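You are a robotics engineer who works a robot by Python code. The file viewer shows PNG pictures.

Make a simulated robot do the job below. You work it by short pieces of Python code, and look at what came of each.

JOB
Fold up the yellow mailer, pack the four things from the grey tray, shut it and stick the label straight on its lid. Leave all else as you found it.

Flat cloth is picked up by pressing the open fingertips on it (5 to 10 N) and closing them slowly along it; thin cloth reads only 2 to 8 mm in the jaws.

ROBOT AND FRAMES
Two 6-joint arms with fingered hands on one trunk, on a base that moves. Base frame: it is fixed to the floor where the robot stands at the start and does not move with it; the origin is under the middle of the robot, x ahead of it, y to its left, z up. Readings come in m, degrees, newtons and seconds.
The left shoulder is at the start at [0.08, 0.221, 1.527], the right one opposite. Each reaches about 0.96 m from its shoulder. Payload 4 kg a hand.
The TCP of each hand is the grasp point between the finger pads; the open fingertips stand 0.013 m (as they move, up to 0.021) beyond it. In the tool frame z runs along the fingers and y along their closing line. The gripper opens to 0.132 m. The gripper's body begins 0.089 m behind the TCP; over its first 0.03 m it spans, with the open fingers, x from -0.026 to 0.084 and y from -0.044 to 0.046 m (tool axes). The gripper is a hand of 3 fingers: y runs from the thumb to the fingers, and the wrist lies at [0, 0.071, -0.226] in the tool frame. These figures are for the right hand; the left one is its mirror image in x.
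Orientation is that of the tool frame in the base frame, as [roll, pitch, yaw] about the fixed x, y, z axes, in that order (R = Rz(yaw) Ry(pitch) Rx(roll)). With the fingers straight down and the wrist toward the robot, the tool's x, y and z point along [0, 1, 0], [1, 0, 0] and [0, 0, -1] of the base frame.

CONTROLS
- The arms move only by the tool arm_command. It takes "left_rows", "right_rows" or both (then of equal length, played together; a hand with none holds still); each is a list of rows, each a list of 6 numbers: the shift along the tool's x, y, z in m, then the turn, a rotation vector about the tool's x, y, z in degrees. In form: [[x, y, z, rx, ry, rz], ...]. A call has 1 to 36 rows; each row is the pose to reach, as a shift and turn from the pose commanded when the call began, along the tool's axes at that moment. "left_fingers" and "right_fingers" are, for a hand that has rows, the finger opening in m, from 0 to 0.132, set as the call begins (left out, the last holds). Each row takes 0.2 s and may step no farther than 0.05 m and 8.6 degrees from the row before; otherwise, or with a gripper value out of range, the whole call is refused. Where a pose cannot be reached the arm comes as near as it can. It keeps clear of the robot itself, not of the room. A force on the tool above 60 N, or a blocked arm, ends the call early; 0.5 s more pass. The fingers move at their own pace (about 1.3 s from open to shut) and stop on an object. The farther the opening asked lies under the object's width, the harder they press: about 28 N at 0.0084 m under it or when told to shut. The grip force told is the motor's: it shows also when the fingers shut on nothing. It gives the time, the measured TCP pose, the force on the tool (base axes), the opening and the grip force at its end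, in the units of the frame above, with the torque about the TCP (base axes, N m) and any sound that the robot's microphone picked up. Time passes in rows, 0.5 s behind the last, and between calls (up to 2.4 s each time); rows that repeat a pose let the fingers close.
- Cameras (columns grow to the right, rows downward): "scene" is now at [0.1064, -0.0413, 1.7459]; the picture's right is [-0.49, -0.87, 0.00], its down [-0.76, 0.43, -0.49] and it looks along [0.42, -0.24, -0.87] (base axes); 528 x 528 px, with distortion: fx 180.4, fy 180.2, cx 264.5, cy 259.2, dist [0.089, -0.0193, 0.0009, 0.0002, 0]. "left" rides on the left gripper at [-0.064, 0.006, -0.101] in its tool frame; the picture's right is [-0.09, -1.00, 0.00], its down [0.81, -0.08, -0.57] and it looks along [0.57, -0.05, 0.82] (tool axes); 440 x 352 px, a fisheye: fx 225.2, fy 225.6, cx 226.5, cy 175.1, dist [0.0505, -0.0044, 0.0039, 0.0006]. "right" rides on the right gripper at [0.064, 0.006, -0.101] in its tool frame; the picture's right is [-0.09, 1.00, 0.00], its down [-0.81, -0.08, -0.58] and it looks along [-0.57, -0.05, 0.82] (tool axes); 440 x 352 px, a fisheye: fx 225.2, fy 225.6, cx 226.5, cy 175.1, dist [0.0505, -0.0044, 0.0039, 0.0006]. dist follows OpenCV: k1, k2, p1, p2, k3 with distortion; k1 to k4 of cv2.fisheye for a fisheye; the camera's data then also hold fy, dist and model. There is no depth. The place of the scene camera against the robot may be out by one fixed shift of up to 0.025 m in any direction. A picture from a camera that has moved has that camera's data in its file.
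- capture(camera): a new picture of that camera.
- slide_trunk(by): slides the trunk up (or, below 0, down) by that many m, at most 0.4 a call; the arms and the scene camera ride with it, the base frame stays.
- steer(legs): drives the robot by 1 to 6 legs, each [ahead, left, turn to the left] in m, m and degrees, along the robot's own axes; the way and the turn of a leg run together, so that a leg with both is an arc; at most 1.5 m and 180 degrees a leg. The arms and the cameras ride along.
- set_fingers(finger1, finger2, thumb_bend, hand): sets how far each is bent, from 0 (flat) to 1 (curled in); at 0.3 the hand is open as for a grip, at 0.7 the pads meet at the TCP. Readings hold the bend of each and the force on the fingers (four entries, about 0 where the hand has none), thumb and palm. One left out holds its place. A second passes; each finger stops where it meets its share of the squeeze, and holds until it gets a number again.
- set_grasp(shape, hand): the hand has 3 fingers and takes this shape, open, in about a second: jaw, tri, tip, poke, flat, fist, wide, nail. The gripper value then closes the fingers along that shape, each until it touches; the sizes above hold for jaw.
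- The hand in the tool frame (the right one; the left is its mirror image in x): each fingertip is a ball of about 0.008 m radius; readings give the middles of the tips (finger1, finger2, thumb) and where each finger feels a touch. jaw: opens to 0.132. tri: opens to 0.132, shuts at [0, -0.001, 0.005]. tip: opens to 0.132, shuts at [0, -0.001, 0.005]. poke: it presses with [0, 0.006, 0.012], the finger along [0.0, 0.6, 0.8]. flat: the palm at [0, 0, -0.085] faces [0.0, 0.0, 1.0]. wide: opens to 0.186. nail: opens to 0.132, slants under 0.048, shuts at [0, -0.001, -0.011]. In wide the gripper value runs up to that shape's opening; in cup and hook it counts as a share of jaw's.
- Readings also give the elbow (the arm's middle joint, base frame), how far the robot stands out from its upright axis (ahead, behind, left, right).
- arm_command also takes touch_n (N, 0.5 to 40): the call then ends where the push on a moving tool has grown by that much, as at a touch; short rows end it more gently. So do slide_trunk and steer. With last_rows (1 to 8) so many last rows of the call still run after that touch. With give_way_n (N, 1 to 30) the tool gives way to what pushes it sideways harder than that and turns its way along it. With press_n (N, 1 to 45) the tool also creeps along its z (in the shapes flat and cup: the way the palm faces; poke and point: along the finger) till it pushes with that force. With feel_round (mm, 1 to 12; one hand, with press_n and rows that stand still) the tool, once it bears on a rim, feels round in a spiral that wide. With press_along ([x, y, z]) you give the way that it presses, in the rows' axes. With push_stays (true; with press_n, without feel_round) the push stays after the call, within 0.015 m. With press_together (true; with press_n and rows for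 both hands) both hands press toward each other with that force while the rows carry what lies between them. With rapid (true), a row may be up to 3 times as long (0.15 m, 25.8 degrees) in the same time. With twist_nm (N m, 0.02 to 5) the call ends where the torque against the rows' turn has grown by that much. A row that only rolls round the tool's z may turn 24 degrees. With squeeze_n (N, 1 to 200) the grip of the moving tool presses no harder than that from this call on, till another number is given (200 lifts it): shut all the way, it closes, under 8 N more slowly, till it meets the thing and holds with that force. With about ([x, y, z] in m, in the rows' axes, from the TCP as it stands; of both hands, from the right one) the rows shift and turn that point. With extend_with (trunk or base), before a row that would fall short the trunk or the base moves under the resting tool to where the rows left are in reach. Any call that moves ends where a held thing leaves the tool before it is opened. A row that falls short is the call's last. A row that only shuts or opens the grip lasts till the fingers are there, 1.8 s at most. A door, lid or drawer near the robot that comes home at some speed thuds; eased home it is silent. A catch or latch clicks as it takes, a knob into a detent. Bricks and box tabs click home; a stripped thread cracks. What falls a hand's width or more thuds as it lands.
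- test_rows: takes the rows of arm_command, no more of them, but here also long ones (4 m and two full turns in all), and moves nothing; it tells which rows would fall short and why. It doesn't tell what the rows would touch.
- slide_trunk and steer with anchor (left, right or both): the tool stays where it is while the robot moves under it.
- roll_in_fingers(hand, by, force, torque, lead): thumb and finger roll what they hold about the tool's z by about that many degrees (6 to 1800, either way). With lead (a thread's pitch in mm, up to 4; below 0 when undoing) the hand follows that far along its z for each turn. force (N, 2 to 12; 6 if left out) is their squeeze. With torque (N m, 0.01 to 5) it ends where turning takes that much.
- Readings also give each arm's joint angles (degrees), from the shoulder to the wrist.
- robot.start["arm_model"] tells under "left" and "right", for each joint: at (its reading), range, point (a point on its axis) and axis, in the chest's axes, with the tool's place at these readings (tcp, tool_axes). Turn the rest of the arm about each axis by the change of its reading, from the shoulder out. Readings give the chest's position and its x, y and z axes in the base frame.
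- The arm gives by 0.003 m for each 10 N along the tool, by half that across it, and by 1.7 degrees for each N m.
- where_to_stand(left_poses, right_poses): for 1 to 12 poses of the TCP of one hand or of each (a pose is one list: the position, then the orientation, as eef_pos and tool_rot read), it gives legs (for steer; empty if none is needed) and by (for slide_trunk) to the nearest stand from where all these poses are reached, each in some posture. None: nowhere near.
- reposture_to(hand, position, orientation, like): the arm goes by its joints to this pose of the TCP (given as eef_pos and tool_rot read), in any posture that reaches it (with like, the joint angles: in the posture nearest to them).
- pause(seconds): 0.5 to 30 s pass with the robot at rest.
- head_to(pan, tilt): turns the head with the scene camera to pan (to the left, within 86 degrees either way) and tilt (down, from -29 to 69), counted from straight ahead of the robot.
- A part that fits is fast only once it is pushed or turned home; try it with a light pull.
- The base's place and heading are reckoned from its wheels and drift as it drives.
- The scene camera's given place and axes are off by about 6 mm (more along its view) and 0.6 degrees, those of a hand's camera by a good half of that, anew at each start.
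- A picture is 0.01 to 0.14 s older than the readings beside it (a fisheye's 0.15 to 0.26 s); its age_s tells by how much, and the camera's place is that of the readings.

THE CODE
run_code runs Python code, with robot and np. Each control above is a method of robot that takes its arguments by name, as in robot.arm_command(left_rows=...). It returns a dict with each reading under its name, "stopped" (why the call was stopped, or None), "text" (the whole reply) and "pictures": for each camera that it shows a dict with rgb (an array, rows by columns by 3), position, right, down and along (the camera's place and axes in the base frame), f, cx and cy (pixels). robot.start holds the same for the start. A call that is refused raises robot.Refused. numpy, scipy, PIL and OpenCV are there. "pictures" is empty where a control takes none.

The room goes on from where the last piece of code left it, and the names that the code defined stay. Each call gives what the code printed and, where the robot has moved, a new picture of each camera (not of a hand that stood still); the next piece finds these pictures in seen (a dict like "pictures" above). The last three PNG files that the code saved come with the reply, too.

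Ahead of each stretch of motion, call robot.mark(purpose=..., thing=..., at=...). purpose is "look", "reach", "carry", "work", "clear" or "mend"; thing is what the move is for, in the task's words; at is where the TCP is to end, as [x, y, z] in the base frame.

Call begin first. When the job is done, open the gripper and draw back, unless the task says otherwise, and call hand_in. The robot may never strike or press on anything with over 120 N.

Request:
begin()

```text
The code runs in /workdir/runs/start0.
clock: 0.0
left_eef_pos: [0.5624, 0.0672, 0.8976]
left_tool_rot: [-179.9, 0.0, 90.1]
left_wrist_force: [-0.7, -0.1, -0.6]
left_ft_torque: [-0.02, 0.0, 0.03]
left_gripper_width: 0.132
left_finger_force: 0.1
left_shape: jaw
left_bend: [0.3, 0.3, 0.3]
left_finger forces: [0.0, 0.0, 0.1, 0.0, 0.1, 0.0]
left_fingertips: [[-0.012, 0.0743, 0.0055], [0.0118, 0.0738, 0.005], [-0.0006, -0.075, 0.004]]
left_joint angles: [-15.5, 35.3, 0.0, 41.1, 10.9, -114.8, 16.6]
left_elbow: [0.3195, 0.1534, 1.2438]
right_eef_pos: [0.5382, -0.4176, 0.8975]
right_tool_rot: [-179.9, -0.1, 90.1]
right_wrist_force: [0.0, 0.2, 0.4]
right_ft_torque: [0.03, -0.02, -0.02]
right_gripper_width: 0.1321
right_finger_force: 0.0
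right_shape: jaw
right_bend: [0.3, 0.3, 0.3]
right_finger forces: [0.0, 0.1, 0.0, 0.0, 0.0, 0.1]
right_fingertips: [[0.0124, 0.0744, 0.0053], [-0.0123, 0.0744, 0.005], [-0.0008, -0.076, 0.0042]]
right_joint angles: [20.4, 32.5, 0.0, 45.8, -14.4, -115.6, -22.4]
right_elbow: [0.2984, -0.3008, 1.2326]
trunk travel left (down, up): [-0.78, 0.06]
robot x, y, heading: [0.0012, -0.0003, 0.0]
stands out: [0.696, 0.29, 0.308, 0.469]
chest position: [0.0049, -0.0013, 1.5274]
chest axes: [[1.0, 0.0, -0.0032], [0.0, 1.0, 0.001], [0.0032, -0.001, 1.0]]
head pan, tilt: [-29.2, 60.7]
at 0 s; pictures: scene, right, left
```

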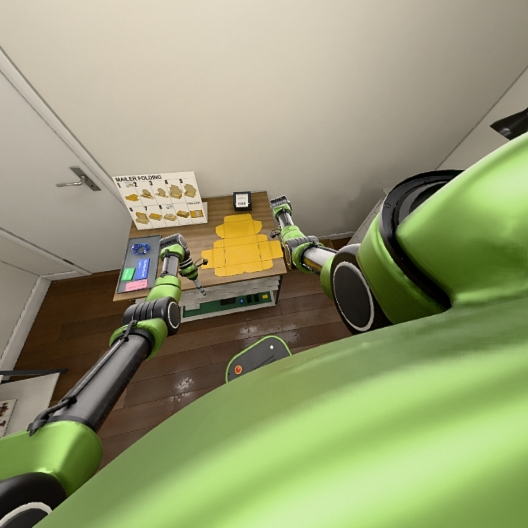

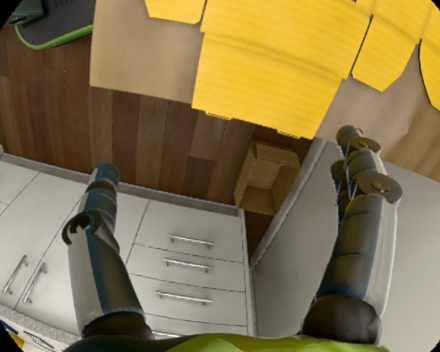

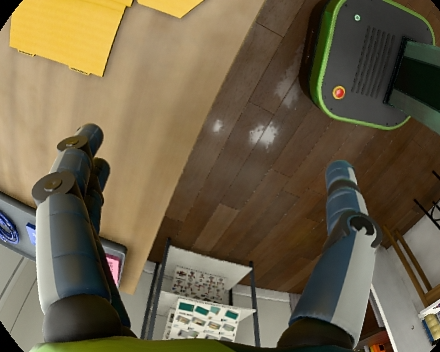

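```python
import cv2, os
from PIL import Image
S=robot.start
print(S.keys())
for k,p in S['pictures'].items():
    print(k,{a:(b if a!='rgb' else b.shape) for a,b in p.items()})
print(S['arm_model'])
def up(p,box,sc,name):
    im=Image.fromarray(p['rgb']).crop(box); im=im.resize((im.width*sc,im.height*sc),Image.LANCZOS); im.save(name)
up(S['pictures']['scene'],(100,160,310,320),6,'a.png')
up(S['pictures']['scene'],(105,165,215,235),11,'b.png')
print(os.listdir('.'))
```

```text
dict_keys(['stopped', 'text', 'clock', 'left_eef_pos', 'left_tool_rot', 'left_wrist_force', 'left_ft_torque', 'left_gripper_width', 'left_finger_force', 'left_shape', 'left_bend', 'left_finger forces', 'left_fingertips', 'left_joint angles', 'left_elbow', 'right_eef_pos', 'right_tool_rot', 'right_wrist_force', 'right_ft_torque', 'right_gripper_width', 'right_finger_force', 'right_shape', 'right_bend', 'right_finger forces', 'right_fingertips', 'right_joint angles', 'right_elbow', 'trunk travel left (down, up)', 'robot x, y, heading', 'stands out', 'chest position', 'chest axes', 'head pan, tilt', 'pictures', 'arm_model'])
scene {'position': array([ 0.1064, -0.0413,  1.7459]), 'right': array([-4.878e-01, -8.729e-01,  7.000e-04]), 'down': array([-0.7625,  0.4257, -0.4872]), 'along': array([ 0.425 , -0.2382, -0.8733]), 'f': 180.4, 'cx': 264.5, 'cy': 259.2, 'fy': 180.2, 'dist': array([ 0.089 , -0.0193,  0.0009,  0.0002,  0.    ]), 'model': 'radial', 'age_s': 0.05, 'rgb': (528, 528, 3)}
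right {'position': array([ 0.5446, -0.3513,  0.9979]), 'right': array([ 0.9958, -0.0909, -0.0018]), 'down': array([-0.0735, -0.8165,  0.5725]), 'along': array([-0.0536, -0.57  , -0.8199]), 'f': 225.2, 'cx': 226.5, 'cy': 175.1, 'fy': 225.6, 'dist': array([ 0.0505, -0.0044,  0.0039,  0.0006]), 'model': 'fisheye', 'age_s': 0.22, 'rgb': (352, 440, 3)}
left {'position': array([0.5687, 0.0031, 0.9985]), 'right': array([-9.957e-01, -9.280e-02, -1.000e-04]), 'down': array([-0.0759,  0.8139,  0.576 ]), 'along': array([-0.0533,  0.5735, -0.8175]), 'f': 225.2, 'cx': 226.5, 'cy': 175.1, 'fy': 225.6, 'dist': array([ 0.0505, -0.0044,  0.0039,  0.0006]), 'model': 'fisheye', 'age_s': 0.185, 'rgb': (352, 440, 3)}
{'left': {'at': [-15.51, 35.29, 0.0, 41.05, 10.87, -114.78, 16.63], 'range': [[-107.0, 107.0], [-66.0, 124.0], [0.0, 0.0], [2.0, 147.0], [-164.0, 164.0], [-115.0, 115.0], [-172.0, 172.0]], 'point': [[0.0747, 0.2224, 0.1038], [0.0751, 0.2223, 0.0002], [0.138, 0.2048, -0.0914], [0.3146, 0.1558, -0.2831], [0.4086, 0.1297, -0.3455], [0.6266, 0.0692, -0.3997], [0.5819, 0.0692, -0.4535]], 'axis': [[-0.0032, 0.001, 1.0], [-0.2674, -0.9636, 0.0001], [0.0, 0.0, 0.0], [-0.2674, -0.9636, 0.0001], [-0.9371, 0.2601, 0.2328], [-0.2203, -0.958, 0.1835], [0.6386, 0.0006, 0.7695]], 'slides': [False, False, False, False, False, False, False], 'tcp': [0.5571, 0.069, -0.6257], 'tool_axes': [[0.0, 1.0, -0.0008], [1.0, 0.0, 0.0055], [0.0055, -0.0008, -1.0]]}, 'right': {'at': [20.44, 32.51, 0.0, 45.79, -14.4, -115.63, -22.38], 'range': [[-107.0, 107.0], [-66.0, 124.0], [0.0, 0.0], [2.0, 147.0], [-164.0, 164.0], [-115.0, 115.0], [-172.0, 172.0]], 'point': [[0.0747, -0.2193, 0.1042], [0.0751, -0.2194, 0.0006], [0.132, -0.2406, -0.0941], [0.2949, -0.3012, -0.2944], [0.3883, -0.336, -0.3535], [0.6018, -0.4156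, -0.3999], [0.5571, -0.4156, -0.4537]], 'axis': [[0.0032, -0.001, -1.0], [-0.3492, -0.937, -0.0002], [0.0, 0.0, 0.0], [-0.3492, -0.937, -0.0002], [0.9182, -0.3421, -0.1995], [-0.2918, -0.925, 0.2435], [-0.6386, -0.0011, -0.7695]], 'slides': [False, False, False, False, False, False, False], 'tcp': [0.5323, -0.4157, -0.6258], 'tool_axes': [[-0.0013, 1.0, -0.0004], [1.0, 0.0013, 0.0054], [0.0054, -0.0004, -1.0]]}}
['now.json', '.link', '.new', 'a.png', '.mark', '.shown', 'printed.txt', 'pics', 'b.png']
at 0 s; pictures: a.png, b.png
```

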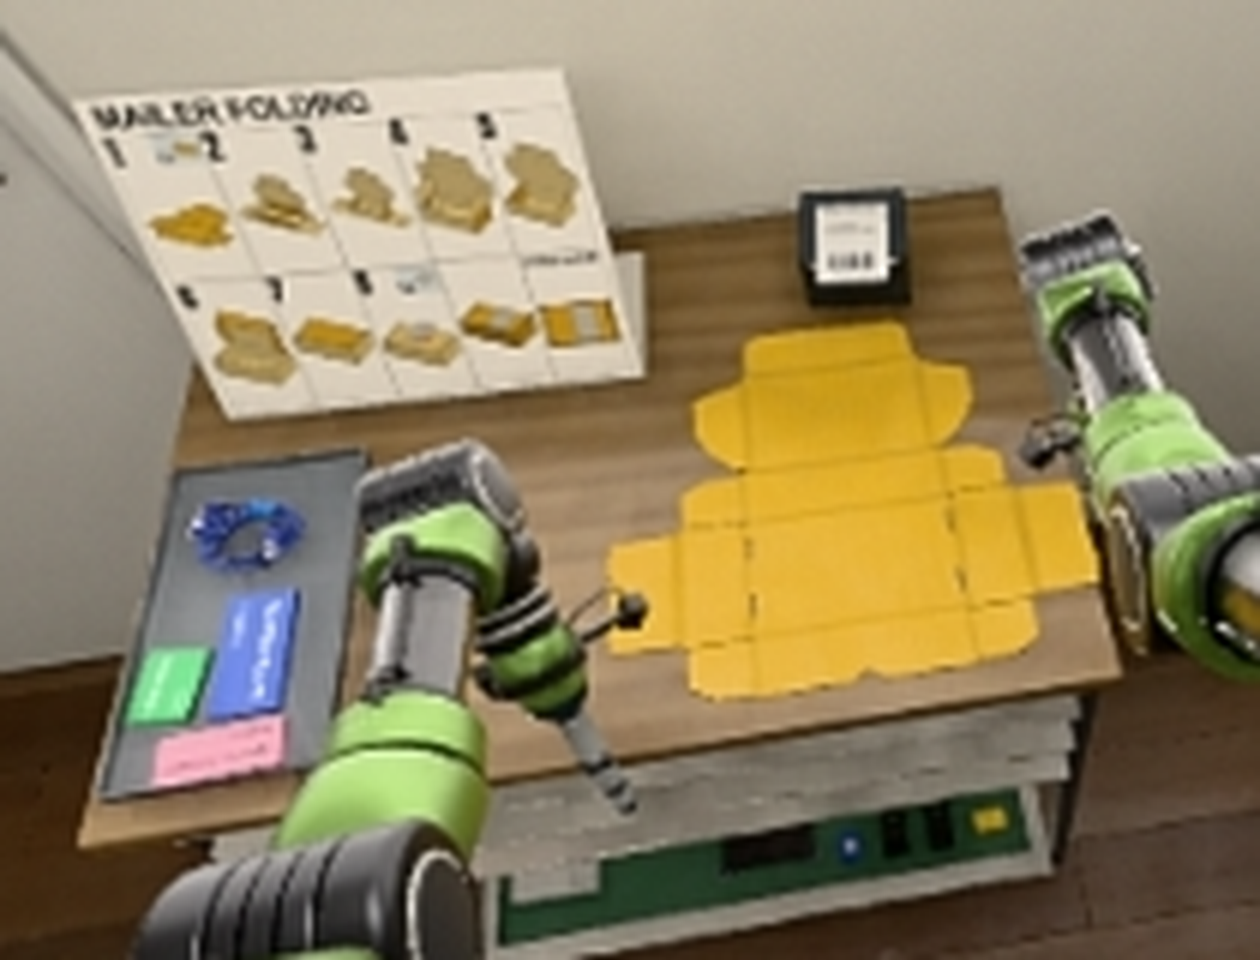

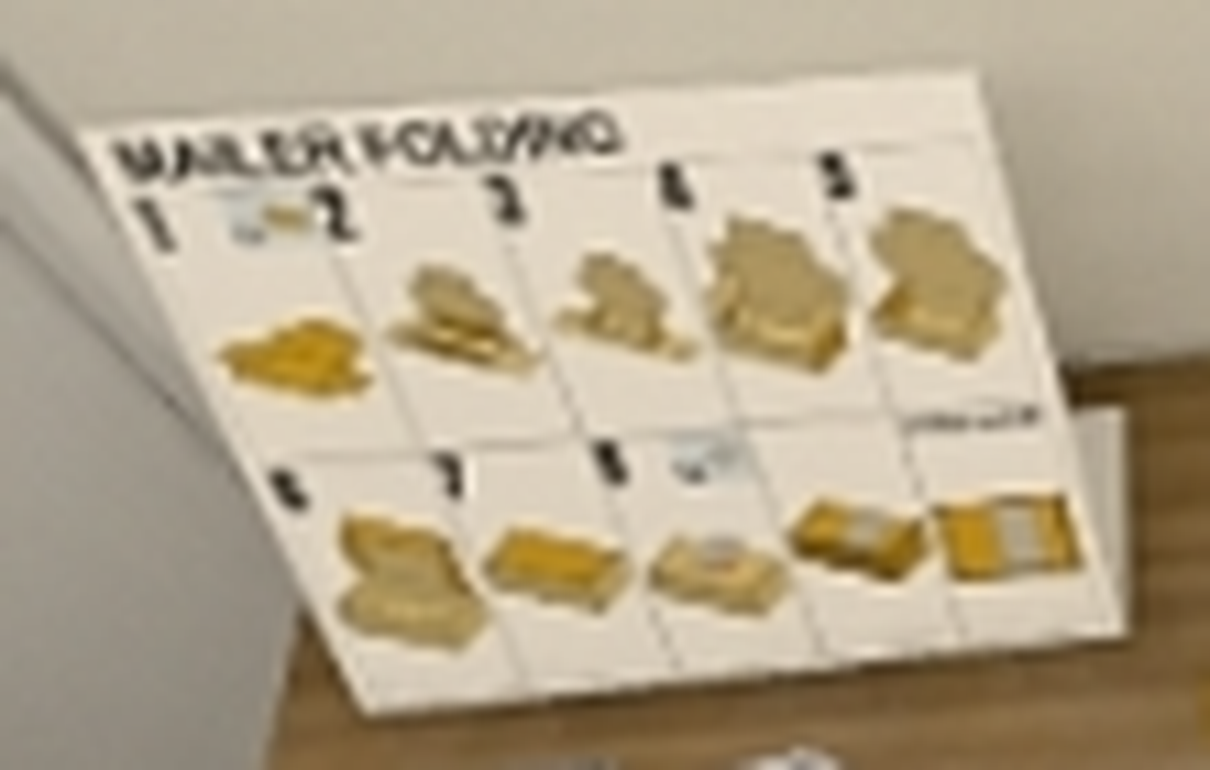

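```python
from scipy.spatial.transform import Rotation as Rot
def Kd(p): return np.array([[p['f'],0,p['cx']],[0,p['fy'],p['cy']],[0,0,1.]]), np.array(p['dist'],float)
def Rc(p):
    M=np.array([p['right'],p['down'],p['along']]).T
    u,s,vt=np.linalg.svd(M); return u@vt
def rays(p,px):
    K,d=Kd(p); px=np.array(px,float).reshape(-1,1,2)
    if p['model']=='fisheye': n=cv2.fisheye.undistortPoints(px,K,d)
    else: n=cv2.undistortPointsIter(px,K,d,None,None,(3,100,1e-9))
    n=n.reshape(-1,2); v=np.c_[n,np.ones(len(n))]@Rc(p).T
    return v/np.linalg.norm(v,axis=1)[:,None]
def onz(p,px,z):
    v=rays(p,px); o=np.array(p['position']); t=(z-o[2])/v[:,2]; return o+v*t[:,None]
def proj(p,P):
    K,d=Kd(p); X=(np.array(P,float).reshape(-1,3)-p['position'])@Rc(p)
    if p['model']=='fisheye':
        r=np.hypot(X[:,0],X[:,1])+1e-12; th=np.arctan2(r,X[:,2]); td=th*(1+d[0]*th**2+d[1]*th**4+d[2]*th**6+d[3]*th**8)
        return np.c_[K[0,0]*td*X[:,0]/r+K[0,2],K[1,1]*td*X[:,1]/r+K[1,2]]
    z=np.maximum(X[:,2],1e-6);x=X[:,0]/z;y=X[:,1]/z;r2=x*x+y*y;k=1+d[0]*r2+d[1]*r2**2+d[4]*r2**3
    xd=x*k+2*d[2]*x*y+d[3]*(r2+2*x*x); yd=y*k+d[2]*(r2+2*y*y)+2*d[3]*x*y
    return np.c_[K[0,0]*xd+K[0,2],K[1,1]*yd+K[1,2]]
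def tri(obs):
    A=np.zeros((3,3));b=np.zeros(3);L=[]
    for p,px in obs:
        v=rays(p,[px])[0];M=np.eye(3)-np.outer(v,v);A+=M;b+=M@p['position'];L.append((M,p['position']))
    X=np.linalg.solve(A,b);return X,[np.linalg.norm(M@(X-o)) for M,o in L]
def up(p,box,sc,name,grid=20):
    if box is None: box=(0,0,p['rgb'].shape[1],p['rgb'].shape[0])
    im=np.array(Image.fromarray(p['rgb']).crop(box).resize((int((box[2]-box[0])*sc),int((box[3]-box[1])*sc)),Image.BICUBIC))
    if grid:
        for x in range(-(-box[0]//grid)*grid,box[2],grid):
            X=int((x-box[0]+.5)*sc); cv2.line(im,(X,0),(X,8),(255,0,0),1); cv2.putText(im,str(x),(X-12,20),0,.38,(255,0,0),1)
        for y in range(-(-box[1]//grid)*grid,box[3],grid):
            Y=int((y-box[1]+.5)*sc); cv2.line(im,(0,Y),(8,Y),(255,0,0),1); cv2.putText(im,str(y),(10,Y+4),0,.38,(255,0,0),1)
    Image.fromarray(im).save(name); return im
P0=S['pictures']
up(P0['right'],None,3,'a.png');up(P0['left'],None,3,'b.png');up(P0['scene'],(190,180,300,290),10,'c.png',10)
```

```text
at 0 s; pictures: a.png, b.png, c.png
```

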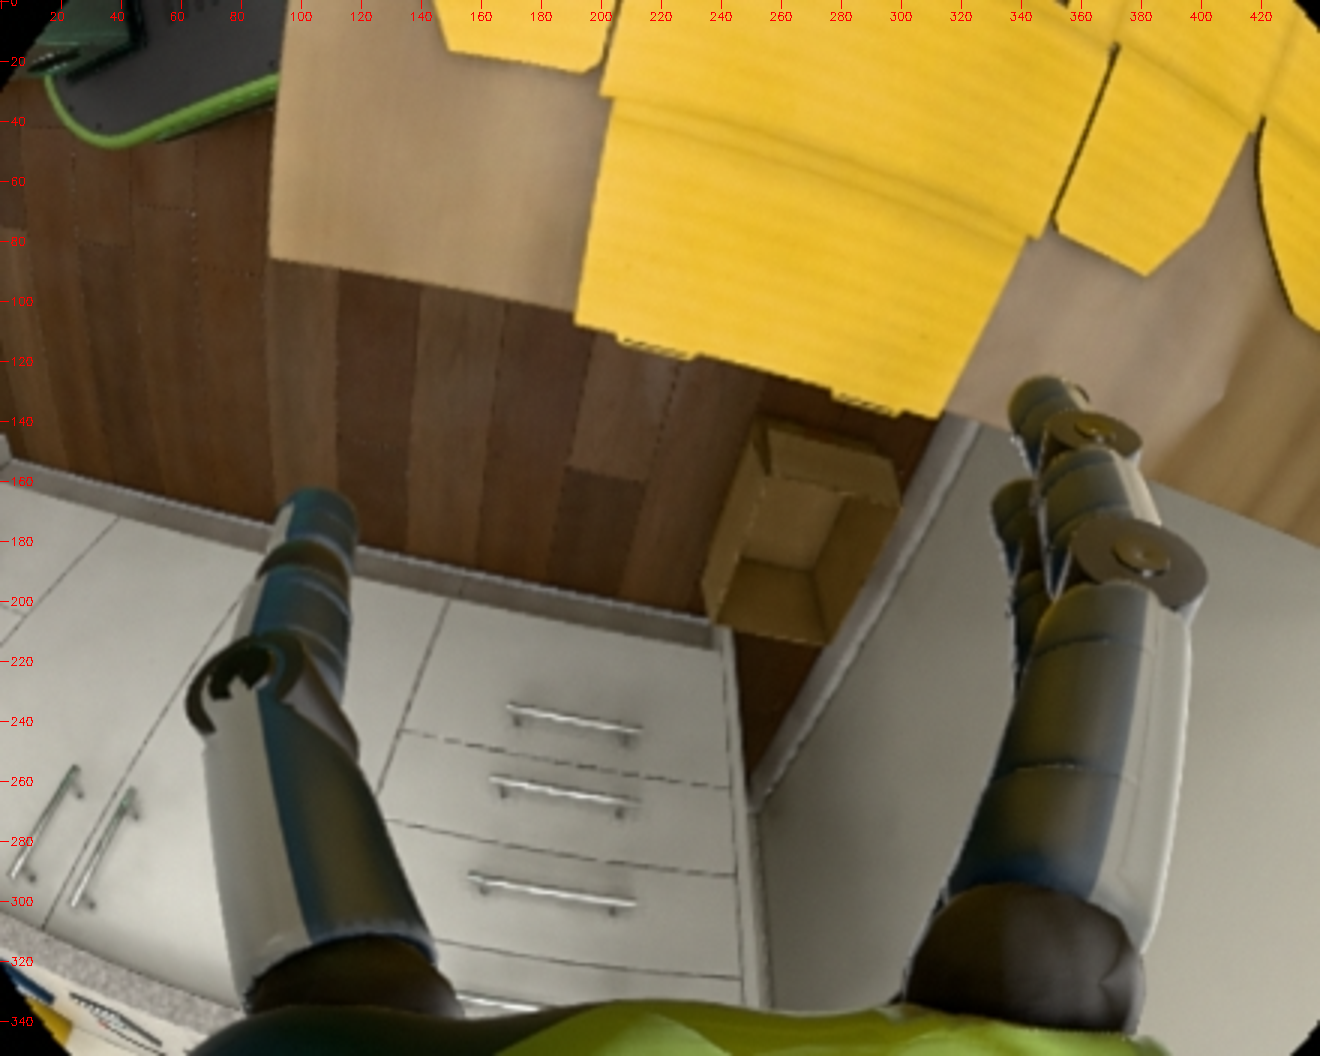

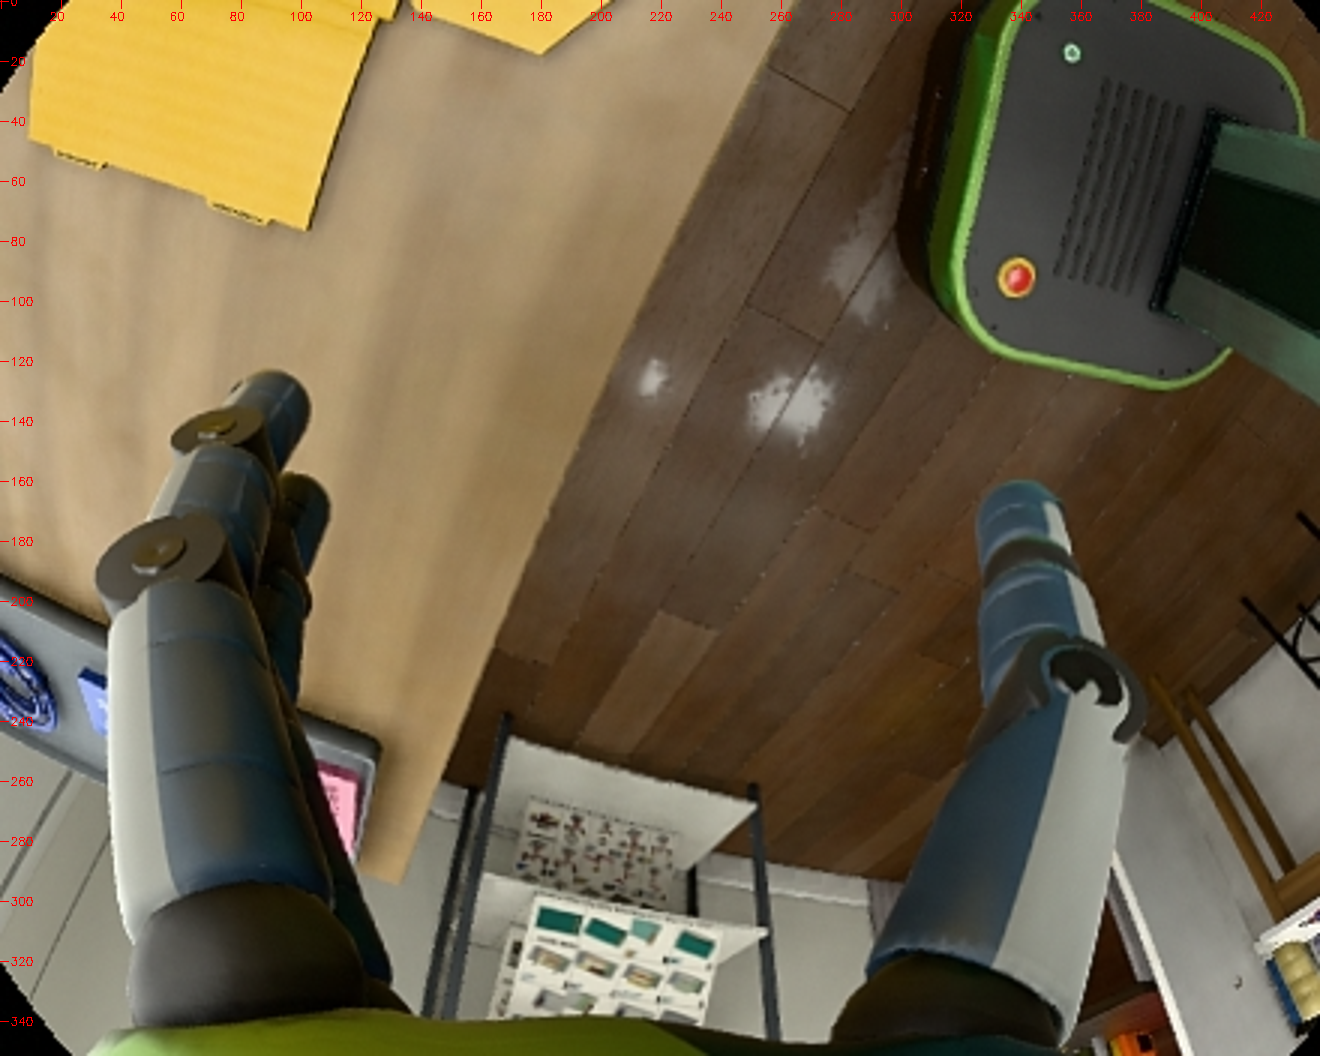

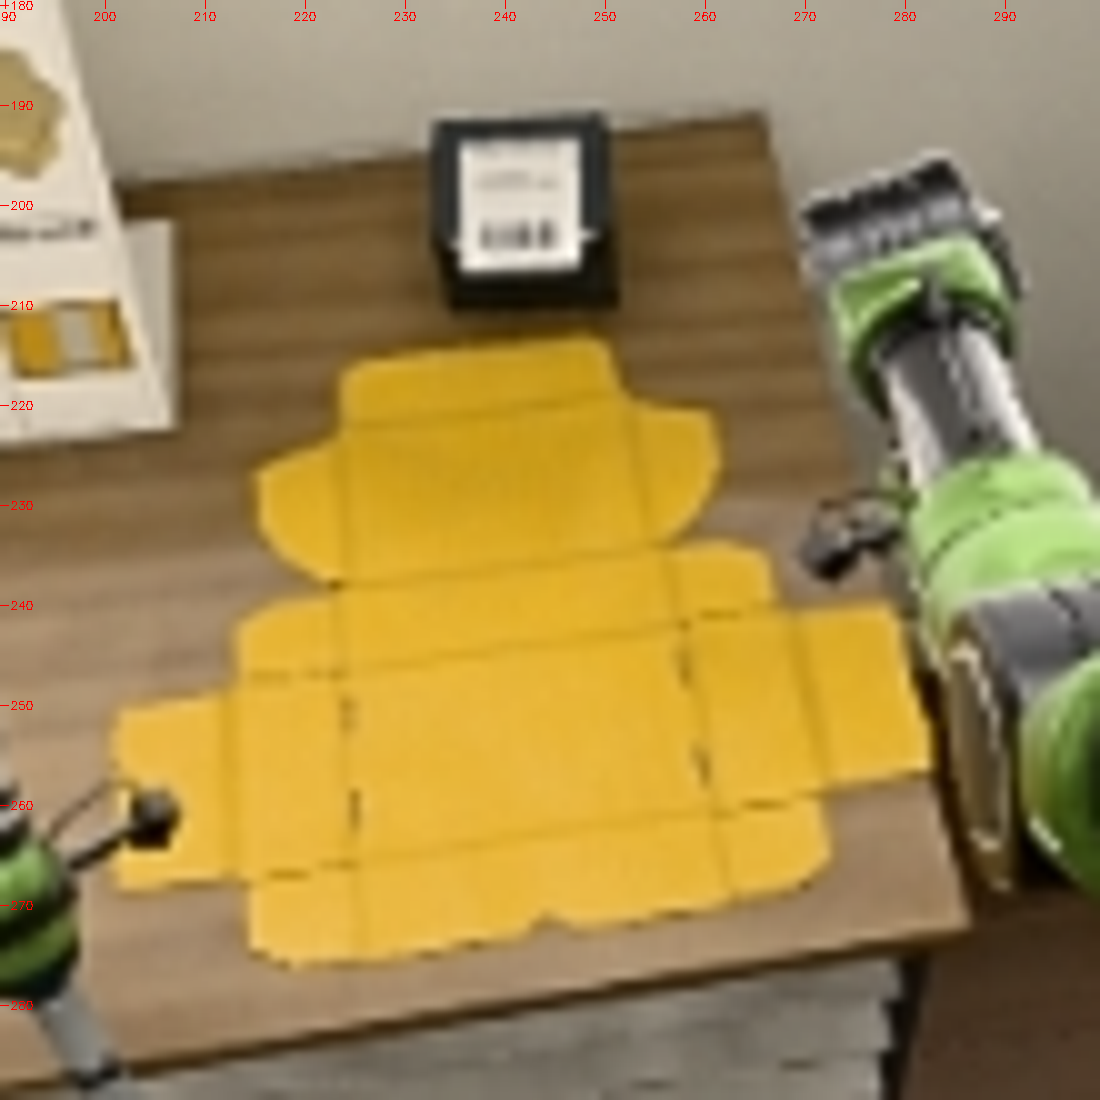

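```python
sc,rc,lc=P0['scene'],P0['right'],P0['left']
def s2(x,y): return (190+x/10-.5,180+y/10-.5)
def h3(x,y): return (x/3-.5,y/3-.5)
for n,o in dict(
 tabcorner=[(sc,s2(971,925)),(rc,h3(268,257))],
 rin_near=[(sc,s2(933,770)),(rc,h3(574,323))],
 rin_far=[(sc,s2(893,603)),(rc,h3(937,418))],
 lin_near=[(sc,s2(118,892)),(lc,h3(308,230))],
 lin_far=[(sc,s2(112,712)),(lc,h3(29,140))],
 tl=[(sc,(100+78/6-.5,160+846/6-.5)),(lc,h3(400,884))]).items():
    print(n,tri(o))
```

```text
tabcorner (array([ 0.42408255, -0.36714596,  0.81805038]), [np.float64(0.003994444023239366), np.float64(0.003994444023239288)])
rin_near (array([ 0.51367329, -0.39617891,  0.83472009]), [np.float64(0.004169857248672249), np.float64(0.004169857248672023)])
rin_far (array([ 0.5767056 , -0.39446485,  0.91871333]), [np.float64(0.002617045019484818), np.float64(0.002617045019484694)])
lin_near (array([0.70439171, 0.0506285 , 0.76747736]), [np.float64(0.005110387837625697), np.float64(0.005110387837625798)])
lin_far (array([0.8176857 , 0.00566474, 0.78470144]), [np.float64(0.006738584072785275), np.float64(0.00673858407278528)])
tl (array([0.73775968, 0.49754382, 0.79131516]), [np.float64(0.0017025726059377196), np.float64(0.0017025726059378505)])
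at 0 s; pictures: none, as the robot has not moved
```

```python
for z in (0.74,0.76,0.77,0.78,0.79,0.80):
    r=onz(rc,[h3(574,323),h3(937,418),h3(268,257)],z); l=onz(lc,[h3(308,230),h3(29,140),h3(400,884)],z)
    s=onz(sc,[s2(933,770),s2(893,603),s2(118,892),s2(112,712),s2(971,925),(100+78/6-.5,160+846/6-.5)],z)
    ang=lambda v: round(np.degrees(np.arctan2(v[1],v[0])),1)
    print(z,'R',r[:2,:2].round(3).tolist(),round(np.linalg.norm(r[1]-r[0]),4),ang(r[1]-r[0]),'L',l[:2,:2].round(3).tolist(),round(np.linalg.norm(l[1]-l[0]),4),ang(l[1]-l[0]),'len',round(np.linalg.norm(r[0]-l[0]),3),ang(l[0]-r[0])-90,ang(l[1]-r[1])-90,'tab',round(np.linalg.norm(r[2]-l[2]),3),ang(l[2]-r[2])-90)
    print('   S',s[:,:2].round(3).tolist(),round(np.linalg.norm(s[1]-s[0]),4),round(np.linalg.norm(s[3]-s[2]),4),round(np.linalg.norm(s[2]-s[0]),4),ang(s[2]-s[0])-90, round(np.linalg.norm(s[5]-s[4]),3))
```

```text
0.74 R [[0.495, -0.429], [0.645, -0.483]] 0.1594 -19.8 L [[0.715, 0.053], [0.867, -0.002]] 0.1617 -19.9 len 0.53 -24.5 -24.799999999999997 tab 1.077 -22.200000000000003
   S [[0.556, -0.428], [0.68, -0.474], [0.727, 0.056], [0.853, 0.015], [0.451, -0.39], [0.774, 0.527]] 0.1326 0.1326 0.5131 -19.5 0.972
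0.76 R [[0.498, -0.423], [0.637, -0.473]] 0.147 -19.8 L [[0.703, 0.05], [0.844, -0.001]] 0.1492 -19.9 len 0.515 -23.400000000000006 -23.700000000000003 tab 1.02 -21.700000000000003
   S [[0.547, -0.42], [0.669, -0.465], [0.714, 0.054], [0.838, 0.014], [0.445, -0.383], [0.761, 0.516]] 0.1299 0.13 0.5029 -19.5 0.953
0.77 R [[0.5, -0.42], [0.633, -0.468]] 0.1408 -19.8 L [[0.698, 0.048], [0.832, -0.001]] 0.1429 -19.9 len 0.507 -22.900000000000006 -23.099999999999994 tab 0.991 -21.5
   S [[0.543, -0.417], [0.663, -0.461], [0.708, 0.053], [0.831, 0.013], [0.441, -0.38], [0.754, 0.51]] 0.1286 0.1286 0.4978 -19.5 0.943
0.78 R [[0.502, -0.417], [0.629, -0.463]] 0.1347 -19.8 L [[0.692, 0.046], [0.821, -0.001]] 0.1367 -19.9 len 0.5 -22.299999999999997 -22.5 tab 0.963 -21.200000000000003
   S [[0.538, -0.413], [0.658, -0.457], [0.702, 0.052], [0.823, 0.013], [0.438, -0.376], [0.747, 0.504]] 0.1273 0.1273 0.4927 -19.5 0.933
0.79 R [[0.504, -0.414], [0.625, -0.457]] 0.1285 -19.8 L [[0.686, 0.044], [0.809, -0.001]] 0.1304 -19.9 len 0.493 -21.700000000000003 -21.900000000000006 tab 0.934 -20.900000000000006
   S [[0.534, -0.409], [0.652, -0.452], [0.696, 0.051], [0.816, 0.012], [0.434, -0.373], [0.741, 0.499]] 0.126 0.126 0.4876 -19.5 0.924
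0.8 R [[0.506, -0.411], [0.621, -0.452]] 0.1223 -19.8 L [[0.681, 0.042], [0.797, -0.001]] 0.1242 -19.9 len 0.485 -21.099999999999994 -21.299999999999997 tab 0.906 -20.599999999999994
   S [[0.529, -0.405], [0.646, -0.448], [0.69, 0.05], [0.808, 0.011], [0.431, -0.369], [0.734, 0.493]] 0.1247 0.1247 0.4825 -19.5 0.914
at 0 s; pictures: none, as the robot has not moved
```

```python
ZT=0.797
yawT=np.radians(-19.7)
U=np.array([np.cos(yawT),np.sin(yawT),0]);V=np.array([-np.sin(yawT),np.cos(yawT),0]);Z=np.array([0,0,1.])
def W(u,v,z): return u*U+v*V+z*Z
def T(P): P=np.array(P); return np.stack([P@U,P@V,P@Z],-1)
def top(p,z,ur,vr,res,name=None,grid=0.05):
    us=np.arange(ur[1],ur[0],-res);vs=np.arange(vr[1],vr[0],-res)
    uu,vv=np.meshgrid(us,vs,indexing='ij')
    Pw=uu[...,None]*U+vv[...,None]*V+z*Z
    px=proj(p,Pw.reshape(-1,3)).reshape(uu.shape+(2,)).astype(np.float32)
    im=cv2.remap(p['rgb'],px[...,0],px[...,1],cv2.INTER_CUBIC)
    if grid:
        for u in np.arange(np.ceil(ur[0]/grid)*grid,ur[1],grid):
            y=int(round((ur[1]-u)/res)); cv2.line(im,(0,y),(10,y),(255,0,0),1); cv2.putText(im,'%.2f'%u,(12,y+4),0,.4,(255,0,0),1)
            for v in np.arange(np.ceil(vr[0]/grid)*grid,vr[1],grid):
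                x=int(round((vr[1]-v)/res)); cv2.circle(im,(x,y),1,(255,0,0),-1)
        for v in np.arange(np.ceil(vr[0]/grid)*grid,vr[1],grid):
            x=int(round((vr[1]-v)/res)); cv2.line(im,(x,0),(x,10),(255,0,0),1); cv2.putText(im,'%.2f'%v,(x-16,22),0,.38,(255,0,0),1)
    if name: Image.fromarray(im).save(name)
    return im
top(sc,ZT,(0.45,1.25),(-0.35,0.85),0.001,'a.png')
a=top(rc,ZT,(0.45,0.95),(-0.3,0.4),0.0005);b=top(lc,ZT,(0.45,0.95),(-0.3,0.4),0.0005)
a[:,:700]=b[:,:700]; Image.fromarray(a).save('b.png')
```

```text
at 0 s; pictures: a.png, b.png
```

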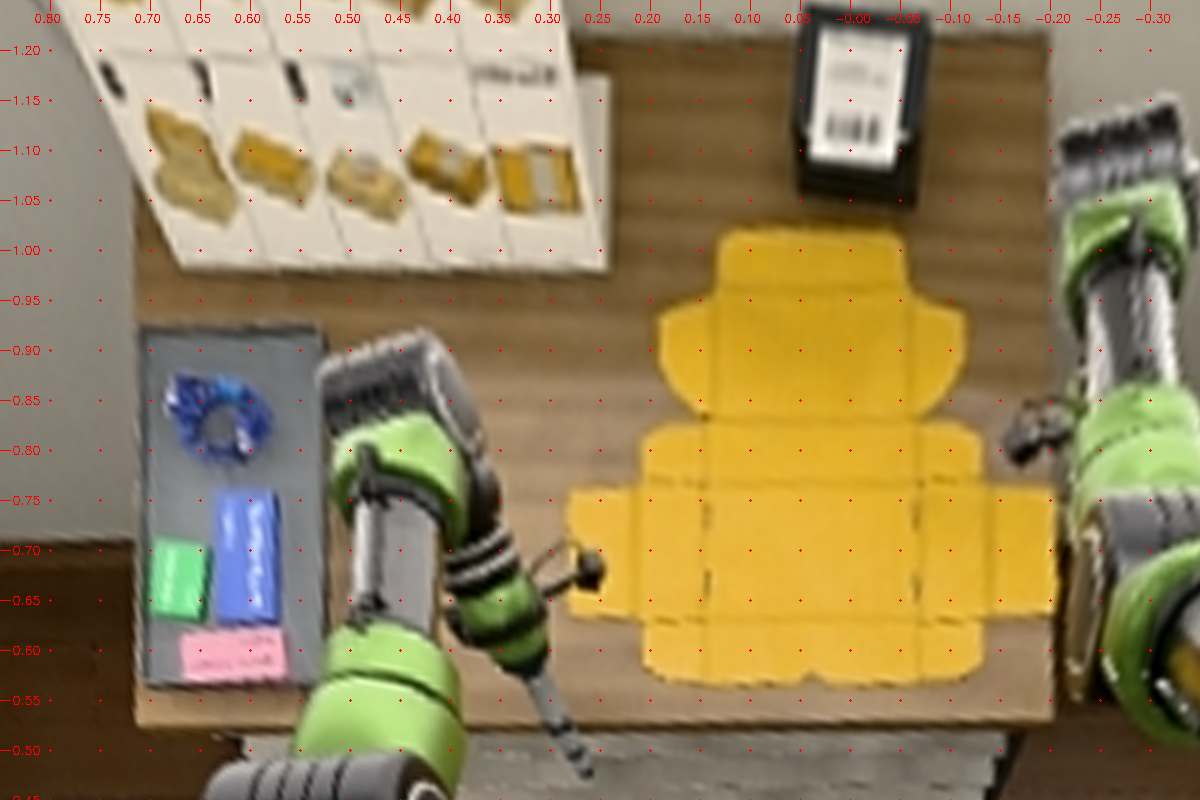

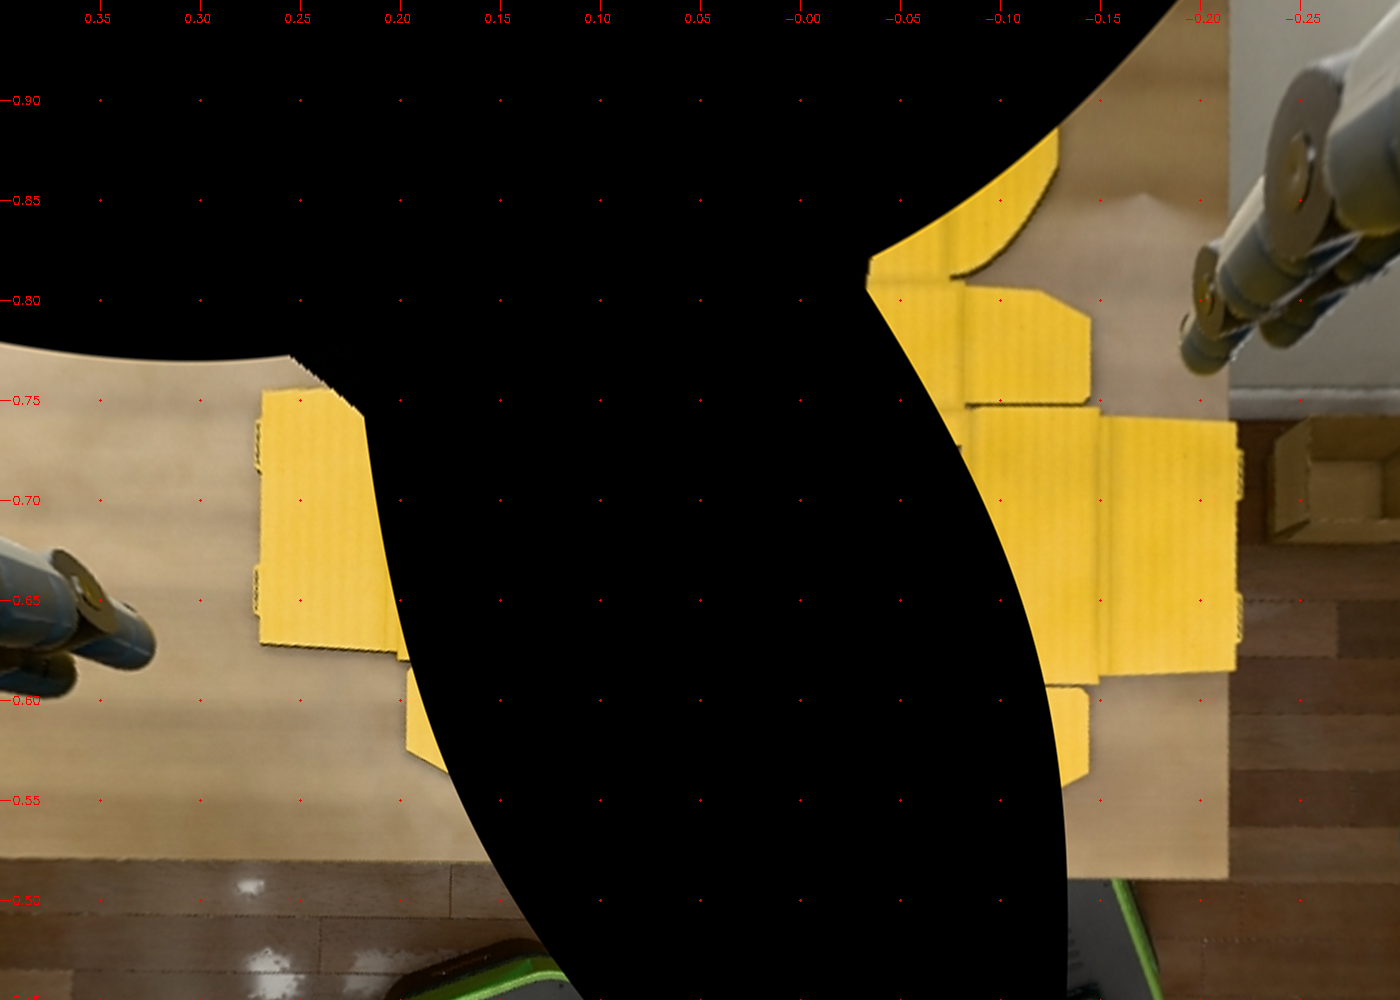

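```python
AM=S['arm_model']
class Arm:
    def __init__(s,h):
        m=AM[h]; s.idx=[0,1,3,4,5,6]
        s.q0=np.array(m['at'])[s.idx]; s.rng=np.array(m['range'])[s.idx]
        s.pt=np.array(m['point'])[s.idx]; s.ax=np.array(m['axis'])[s.idx]; s.ax/=np.linalg.norm(s.ax,axis=1)[:,None]
        s.tcp=np.array(m['tcp']); M=np.array(m['tool_axes']).T; u,_,vt=np.linalg.svd(M); s.R0=u@vt
    def fk(s,q,full=False):
        R=np.eye(3);t=np.zeros(3);pts=[];axs=[]
        for i in range(6):
            pts.append(R@s.pt[i]+t);axs.append(R@s.ax[i])
            a=np.radians(q[i]-s.q0[i]);k=s.ax[i];K=np.array([[0,-k[2],k[1]],[k[2],0,-k[0]],[-k[1],k[0],0]])
            Ri=np.eye(3)+np.sin(a)*K+(1-np.cos(a))*K@K
            t=t+R@(s.pt[i]-Ri@s.pt[i]);R=R@Ri
        p=R@s.tcp+t;Rt=R@s.R0
        return (p,Rt,np.array(pts),np.array(axs)) if full else (p,Rt)
    def ik(s,p,R,q,it=60):
        q=np.array(q,float)
        for _ in range(it):
            pc,Rcur,pts,axs=s.fk(q,True)
            e=np.r_[p-pc,0.3*Rot.from_matrix(R@Rcur.T).as_rotvec()]
            if np.linalg.norm(e)<1e-5: break
            J=np.r_[np.cross(axs,pc-pts).T,0.3*axs.T]
            dq=np.degrees(J.T@np.linalg.solve(J@J.T+1e-5*np.eye(6),e))
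            m=np.abs(dq).max()
            if m>20: dq*=20/m
            q=np.clip(q+dq,s.rng[:,0],s.rng[:,1])
        return q,np.linalg.norm(e)
    def margin(s,q): return np.minimum(q-s.rng[:,0],s.rng[:,1]-q).min()
    def allik(s,p,R):
        out=[]
        for a in (-120,-40,40,120):
          for b in (-70,70):
            for c in (-100,100):
                q,e=s.ik(p,R,[0,35,60,a,b,c],40)
                if e<1e-3 and not any(np.abs(q-o).max()<3 for o in out): out.append(q)
        return out
ARM={'left':Arm('left'),'right':Arm('right')}
for h in ARM:
    p,R,pts,axs=ARM[h].fk(ARM[h].q0,True); print(h,p,R.round(2)); print((pts-p)@R, axs@R)
def Rtool(zdir,ydir):
    z=np.array(zdir,float);z/=np.linalg.norm(z);y=np.array(ydir,float);y-=z*(y@z);y/=np.linalg.norm(y);return np.array([np.cross(y,z),y,z]).T
for dz in (-0.70,-0.55,-0.4):
  for x in (0.4,0.55,0.7):
    s=''
    for yaw in range(0,360,45):
        R=Rtool([0,0,-1],[np.cos(np.radians(yaw)),np.sin(np.radians(yaw)),0])
        o=ARM['right'].allik(np.array([x,-0.08,dz]),R)
        s+=' %d:%s'%(yaw,','.join('%d'%ARM['right'].margin(q) for q in o))
    print(dz,x,s)
```

```text
left [ 0.5571  0.069  -0.6257] [[ 0.    1.    0.01]
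 [ 1.    0.   -0.  ]
 [-0.    0.01 -1.  ]]
[[ 1.52815299e-01 -4.78380178e-01 -7.32264610e-01]
 [ 1.52798178e-01 -4.78549976e-01 -6.28663930e-01]
 [ 8.65253630e-02 -2.40611870e-01 -3.43997877e-01]
 [ 6.04754973e-02 -1.46956544e-01 -2.81060969e-01]
 [ 1.93556249e-05  7.07419301e-02 -2.25614425e-01]
 [ 6.22966224e-05  2.57467107e-02 -1.72061103e-01]] [[ 2.00003872e-04  2.29995273e-03 -9.99997335e-01]
 [-9.63587000e-01 -2.67393818e-01 -7.99796558e-04]
 [-9.63587000e-01 -2.67393818e-01 -7.99796558e-04]
 [ 2.59911064e-01 -9.35802881e-01 -2.38157944e-01]
 [-9.58162144e-01 -2.19293013e-01 -1.83945321e-01]
 [-1.41862184e-05  6.42841630e-01 -7.65999112e-01]]
right [ 0.5323 -0.4157 -0.6258] [[-0.    1.    0.01]
 [ 1.    0.   -0.  ]
 [-0.    0.01 -1.  ]]
[[ 1.96699637e-01 -4.53395664e-01 -7.32538289e-01]
 [ 1.96640921e-01 -4.53555205e-01 -6.28937608e-01]
 [ 1.14674532e-01 -2.35457921e-01 -3.32722541e-01]
 [ 7.97770938e-02 -1.42423758e-01 -2.73105233e-01]
 [-8.14251230e-05  7.07188404e-02 -2.25521416e-01]
 [-1.65579886e-06  2.57290284e-02 -1.71963592e-01]] [[-6.00648462e-04 -2.20099433e-03  9.99997397e-01]
 [-9.36587774e-01 -3.50430613e-01 -1.31429844e-03]
 [-9.36587774e-01 -3.50430613e-01 -1.31429844e-03]
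 [-3.43224894e-01  9.16698394e-01  2.04598940e-01]
 [-9.24688562e-01 -2.91674758e-01 -2.44697564e-01]
 [ 3.99757546e-05 -6.42765443e-01  7.66063041e-01]]
-0.7 0.4  0: 45: 90:13,13 135:39,24 180:33,9 225:30,8 270:40,24 315:14,14
-0.7 0.55  0: 45: 90:28,19 135:50,25 180:21,2 225:39,13 270:43,26 315:25,15
-0.7 0.7  0: 45: 90: 135: 180: 225: 270: 315:
-0.55 0.4  0: 45: 90: 135:19,19 180:22,3 225:20,2 270:21,21 315:
-0.55 0.55  0: 45: 90:3,3 135:29,20 180:12 225:26,6 270:22,22 315:
-0.55 0.7  0: 45: 90: 135:44,21 180:9 225:35,10 270:32,24 315:
-0.4 0.4  0: 45: 90: 135:0,0 180:10,2 225:10,1 270:0,0 315:
-0.4 0.55  0: 45: 90: 135:10,10 180:7 225:17,4 270:4,4 315:
-0.4 0.7  0: 45: 90:4,4 135:24,18 180:5 225:25,6 270:15,15 315:
at 0 s; pictures: none, as the robot has not moved
```

```python
def dirv(az,el=0): az,el=np.radians([az,el]); return np.array([np.cos(az)*np.cos(el),np.sin(az)*np.cos(el),np.sin(el)])
np.set_printoptions(suppress=True,precision=4,linewidth=160)
for dz in (-0.70,-0.6,-0.5):
  for x,y in ((0.45,-0.05),(0.57,-0.05),(0.57,-0.22),(0.7,-0.15)):
    print(dz,x,y)
    for yaw in (135,160,180,200,225,270):
        R=Rtool([0,0,-1],dirv(yaw))
        o=ARM['right'].allik(np.array([x,y,dz]),R)
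        print('    ',yaw,[q.round().astype(int).tolist() for q in o])
```

```text
-0.7 0.45 -0.05
     135 [[-34, 4, 75, -41, -75, -91], [-34, 4, 75, 139, 75, 89]]
     160 [[-32, -1, 80, -37, -58, -114], [-32, -1, 80, 143, 58, 66]]
     180 [[-29, -3, 83, -26, -46, -138], [-29, -3, 83, 154, 46, 42]]
     200 [[-25, -4, 84, -5, -40, -172]]
     225 [[-20, -3, 83, 23, -45, 144], [-20, -3, 83, -157, 45, -36]]
     270 [[-15, 3, 76, 41, -72, 94], [-15, 3, 76, -139, 72, -86]]
-0.7 0.57 -0.05
     135 [[-26, 23, 48, -43, -64, -92], [-26, 23, 48, 137, 64, 88]]
     160 [[-24, 18, 56, -36, -49, -118], [-24, 18, 56, 144, 49, 62]]
     180 [[-22, 15, 60, -22, -40, -146], [-22, 15, 60, 158, 40, 34]]
     200 []
     225 [[-15, 16, 59, 28, -43, 135], [-15, 16, 59, -152, 43, -45]]
     270 [[-11, 26, 44, 43, -68, 85], [-11, 25, 44, -137, 68, -95]]
-0.7 0.57 -0.22
     135 [[-6, 13, 62, -38, -55, -112], [-6, 13, 62, 142, 55, 68]]
     160 [[-3, 10, 67, -22, -42, -145], [-3, 10, 67, 158, 42, 35]]
     180 []
     200 [[3, 10, 67, 22, -42, 145], [3, 10, 67, -158, 42, -35]]
     225 [[6, 13, 62, 38, -55, 112], [6, 13, 62, -142, 55, -68]]
     270 [[8, 24, 46, 40, -80, 71], [8, 24, 46, -140, 80, -109]]
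-0.7 0.7 -0.15
     135 []
     160 []
     180 []
     200 []
     225 []
     270 []
-0.6 0.45 -0.05
     135 [[-34, 1, 95, -39, -88, -102], [-34, 1, 95, 141, 88, 78]]
     160 [[-32, -3, 99, -32, -72, -124], [-32, -3, 99, 148, 72, 56]]
     180 [[-29, -5, 102, -21, -62, -147], [-29, -5, 102, 159, 62, 33]]
     200 []
     225 [[-20, -6, 102, 18, -61, 152], [-20, -6, 102, -162, 61, -28]]
     270 [[-15, 1, 95, 39, -85, 105], [-15, 1, 95, -141, 85, -75]]
-0.6 0.57 -0.05
     135 [[-26, 18, 73, -38, -79, -105], [-26, 18, 73, 142, 79, 75]]
     160 [[-24, 14, 79, -30, -65, -130], [-24, 14, 79, 150, 65, 50]]
     180 [[-22, 12, 82, -16, -57, -154], [-22, 12, 82, 164, 57, 26]]
     200 []
     225 [[-15, 12, 81, 22, -59, 145], [-15, 12, 81, -158, 59, -35]]
     270 [[-11, 20, 71, 39, -83, 99], [-11, 20, 71, -141, 83, -81]]
-0.6 0.57 -0.22
     135 [[-6, 10, 84, -32, -70, -124], [-6, 10, 84, 148, 70, 56]]
     160 [[-3, 7, 88, -17, -59, -153], [-3, 7, 88, 163, 59, 27]]
     180 []
     200 [[3, 7, 88, 17, -59, 153], [3, 7, 88, -163, 59, -27]]
     225 [[6, 10, 84, 32, -70, 124], [6, 10, 84, -148, 70, -56]]
     270 [[8, 19, 72, 40, -96, 84], [8, 19, 72, -140, 96, -96]]
-0.6 0.7 -0.15
     135 [[-12, 37, 42, -38, -61, -110], [-12, 37, 42, 142, 61, 70]]
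     160 [[-10, 32, 51, -24, -50, -140], [-10, 32, 51, 156, 50, 40]]
     180 [[-7, 30, 54, -6, -45, -170]]
     200 [[-5, 30, 54, 14, -46, 159]]
     225 [[-2, 34, 48, 32, -55, 124], [-2, 34, 48, -148, 55, -56]]
     270 []
-0.5 0.45 -0.05
     135 [[-34, 4, 109, -40, -101, -113], [-34, 4, 109, 140, 101, 67]]
     160 [[-32, -1, 114, -30, -87, -133], [-32, -1, 114, 150, 87, 47]]
     180 [[-29, -3, 116, -19, -78, -153], [-29, -3, 116, 161, 78, 27]]
     200 []
     225 [[-20, -3, 117, 16, -77, 157], [-20, -3, 117, -164, 77, -23]]
     270 [[-15, 3, 110, 39, -98, 116], [-15, 3, 110, -141, 98, -64]]
-0.5 0.57 -0.05
     135 [[-26, 19, 88, -37, -92, -115], [-26, 19, 88, 143, 92, 65]]
     160 [[-24, 15, 94, -27, -80, -138], [-24, 15, 94, 153, 80, 42]]
     180 [[-22, 13, 97, -14, -73, -158]]
     200 []
     225 [[-15, 14, 96, 20, -75, 151], [-15, 14, 96, -160, 75, -29]]
     270 [[-11, 20, 86, 39, -96, 109], [-11, 20, 87, -141, 96, -71]]
-0.5 0.57 -0.22
     135 [[-6, 12, 99, -30, -84, -133], [-6, 12, 99, 150, 84, 47]]
     160 [[-3, 9, 102, -15, -74, -158]]
     180 []
     200 [[3, 9, 102, 15, -74, 158]]
     225 [[6, 12, 99, 30, -84, 133], [6, 12, 99, -150, 84, -47]]
     270 [[8, 20, 88, 42, -108, 95], [8, 19, 88, -138, 108, -85]]
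-0.5 0.7 -0.15
     135 [[-12, 34, 64, -34, -76, -122], [-12, 34, 64, 146, 76, 58]]
     160 [[-10, 30, 71, -20, -66, -148], [-10, 30, 71, 160, 66, 32]]
     180 [[-7, 29, 73, -5, -62, -172]]
     200 [[-5, 29, 72, 11, -63, 163]]
     225 [[-2, 32, 68, 28, -71, 135], [-2, 32, 68, -152, 71, -45]]
     270 [[0, 42, 50, 40, -92, 91], [0, 42, 50, -140, 92, -89]]
at 0 s; pictures: none, as the robot has not moved
```

```python
robot.mark(purpose="reach",thing="yellow mailer",at=[0.68,-0.14,0.9])
r=robot.steer(legs=[[0.133,0.007,-19.7]])
print(r['text'])
r=robot.head_to(pan=5,tilt=55)
LAST=r
print(r['robot x, y, heading'])
```

```text
clock: 2.0
left_eef_pos: [0.6825, -0.1386, 0.8969]
left_tool_rot: [-179.7, -0.2, 70.6]
left_wrist_force: [-0.5, 0.2, 0.5]
left_ft_torque: [0.02, 0.03, -0.01]
left_gripper_width: 0.132
left_finger_force: 0.1
left_shape: jaw
left_bend: [0.3, 0.3, 0.3]
left_finger forces: [0.1, 0.0, 0.0, 0.0, 0.1, 0.1]
left_fingertips: [[-0.012, 0.0743, 0.0055], [0.0118, 0.0738, 0.005], [-0.0006, -0.075, 0.004]]
left_joint angles: [-15.5, 35.4, 0.0, 40.9, 10.9, -114.8, 16.7]
left_elbow: [0.4783, 0.0268, 1.2436]
right_eef_pos: [0.5, -0.5874, 0.8956]
right_tool_rot: [-179.8, -0.2, 70.7]
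right_wrist_force: [0.3, 0.0, -0.8]
right_ft_torque: [0.0, 0.01, 0.01]
right_gripper_width: 0.1321
right_finger_force: 0.0
right_shape: jaw
right_bend: [0.3, 0.3, 0.3]
right_finger forces: [0.1, 0.0, 0.1, 0.0, 0.0, 0.0]
right_fingertips: [[0.0124, 0.0744, 0.0053], [-0.0123, 0.0744, 0.005], [-0.0008, -0.076, 0.0042]]
right_joint angles: [20.4, 32.6, 0.0, 45.5, -14.4, -115.6, -22.4]
right_elbow: [0.3108, -0.396, 1.2317]
trunk travel left (down, up): [-0.78, 0.06]
robot x, y, heading: [0.1296, -0.013, -19.2]
stands out: [0.697, 0.29, 0.307, 0.469]
chest position: [0.1341, -0.0191, 1.5264]
chest axes: [[0.9433, -0.3319, -0.0044], [0.3319, 0.9433, 0.0015], [0.0036, -0.0028, 1.0]]
head pan, tilt: [-29.2, 60.6]
[0.1296, -0.0129, -19.2]
at 3 s; pictures: scene, right, left
```

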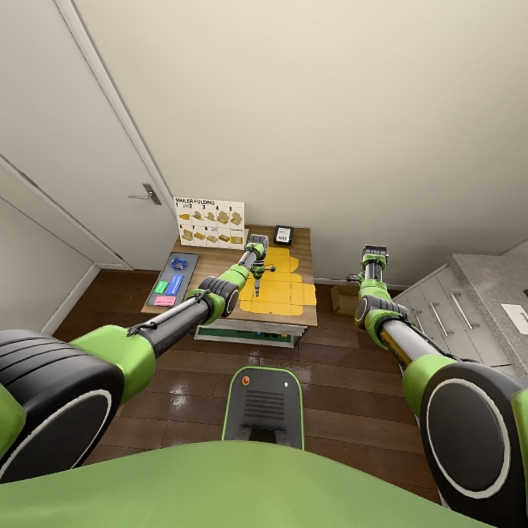

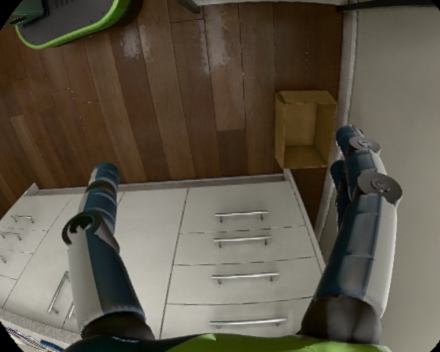

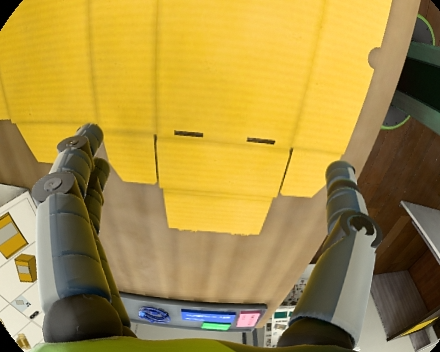

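```python
P1=dict(seen)
up(P1['left'],None,3,'a.png')
top(P1['left'],ZT,(0.45,1.05),(-0.1,0.4),0.0005,'b.png')
top(P1['scene'],ZT,(0.45,1.25),(-0.35,0.85),0.001,'c.png')
print(T(P1['left']['position']),T(P1['scene']['position']))
```

```text
[0.695  0.0359 0.9991] [0.2516 0.0366 1.7542]
at 3 s; pictures: a.png, b.png, c.png
```

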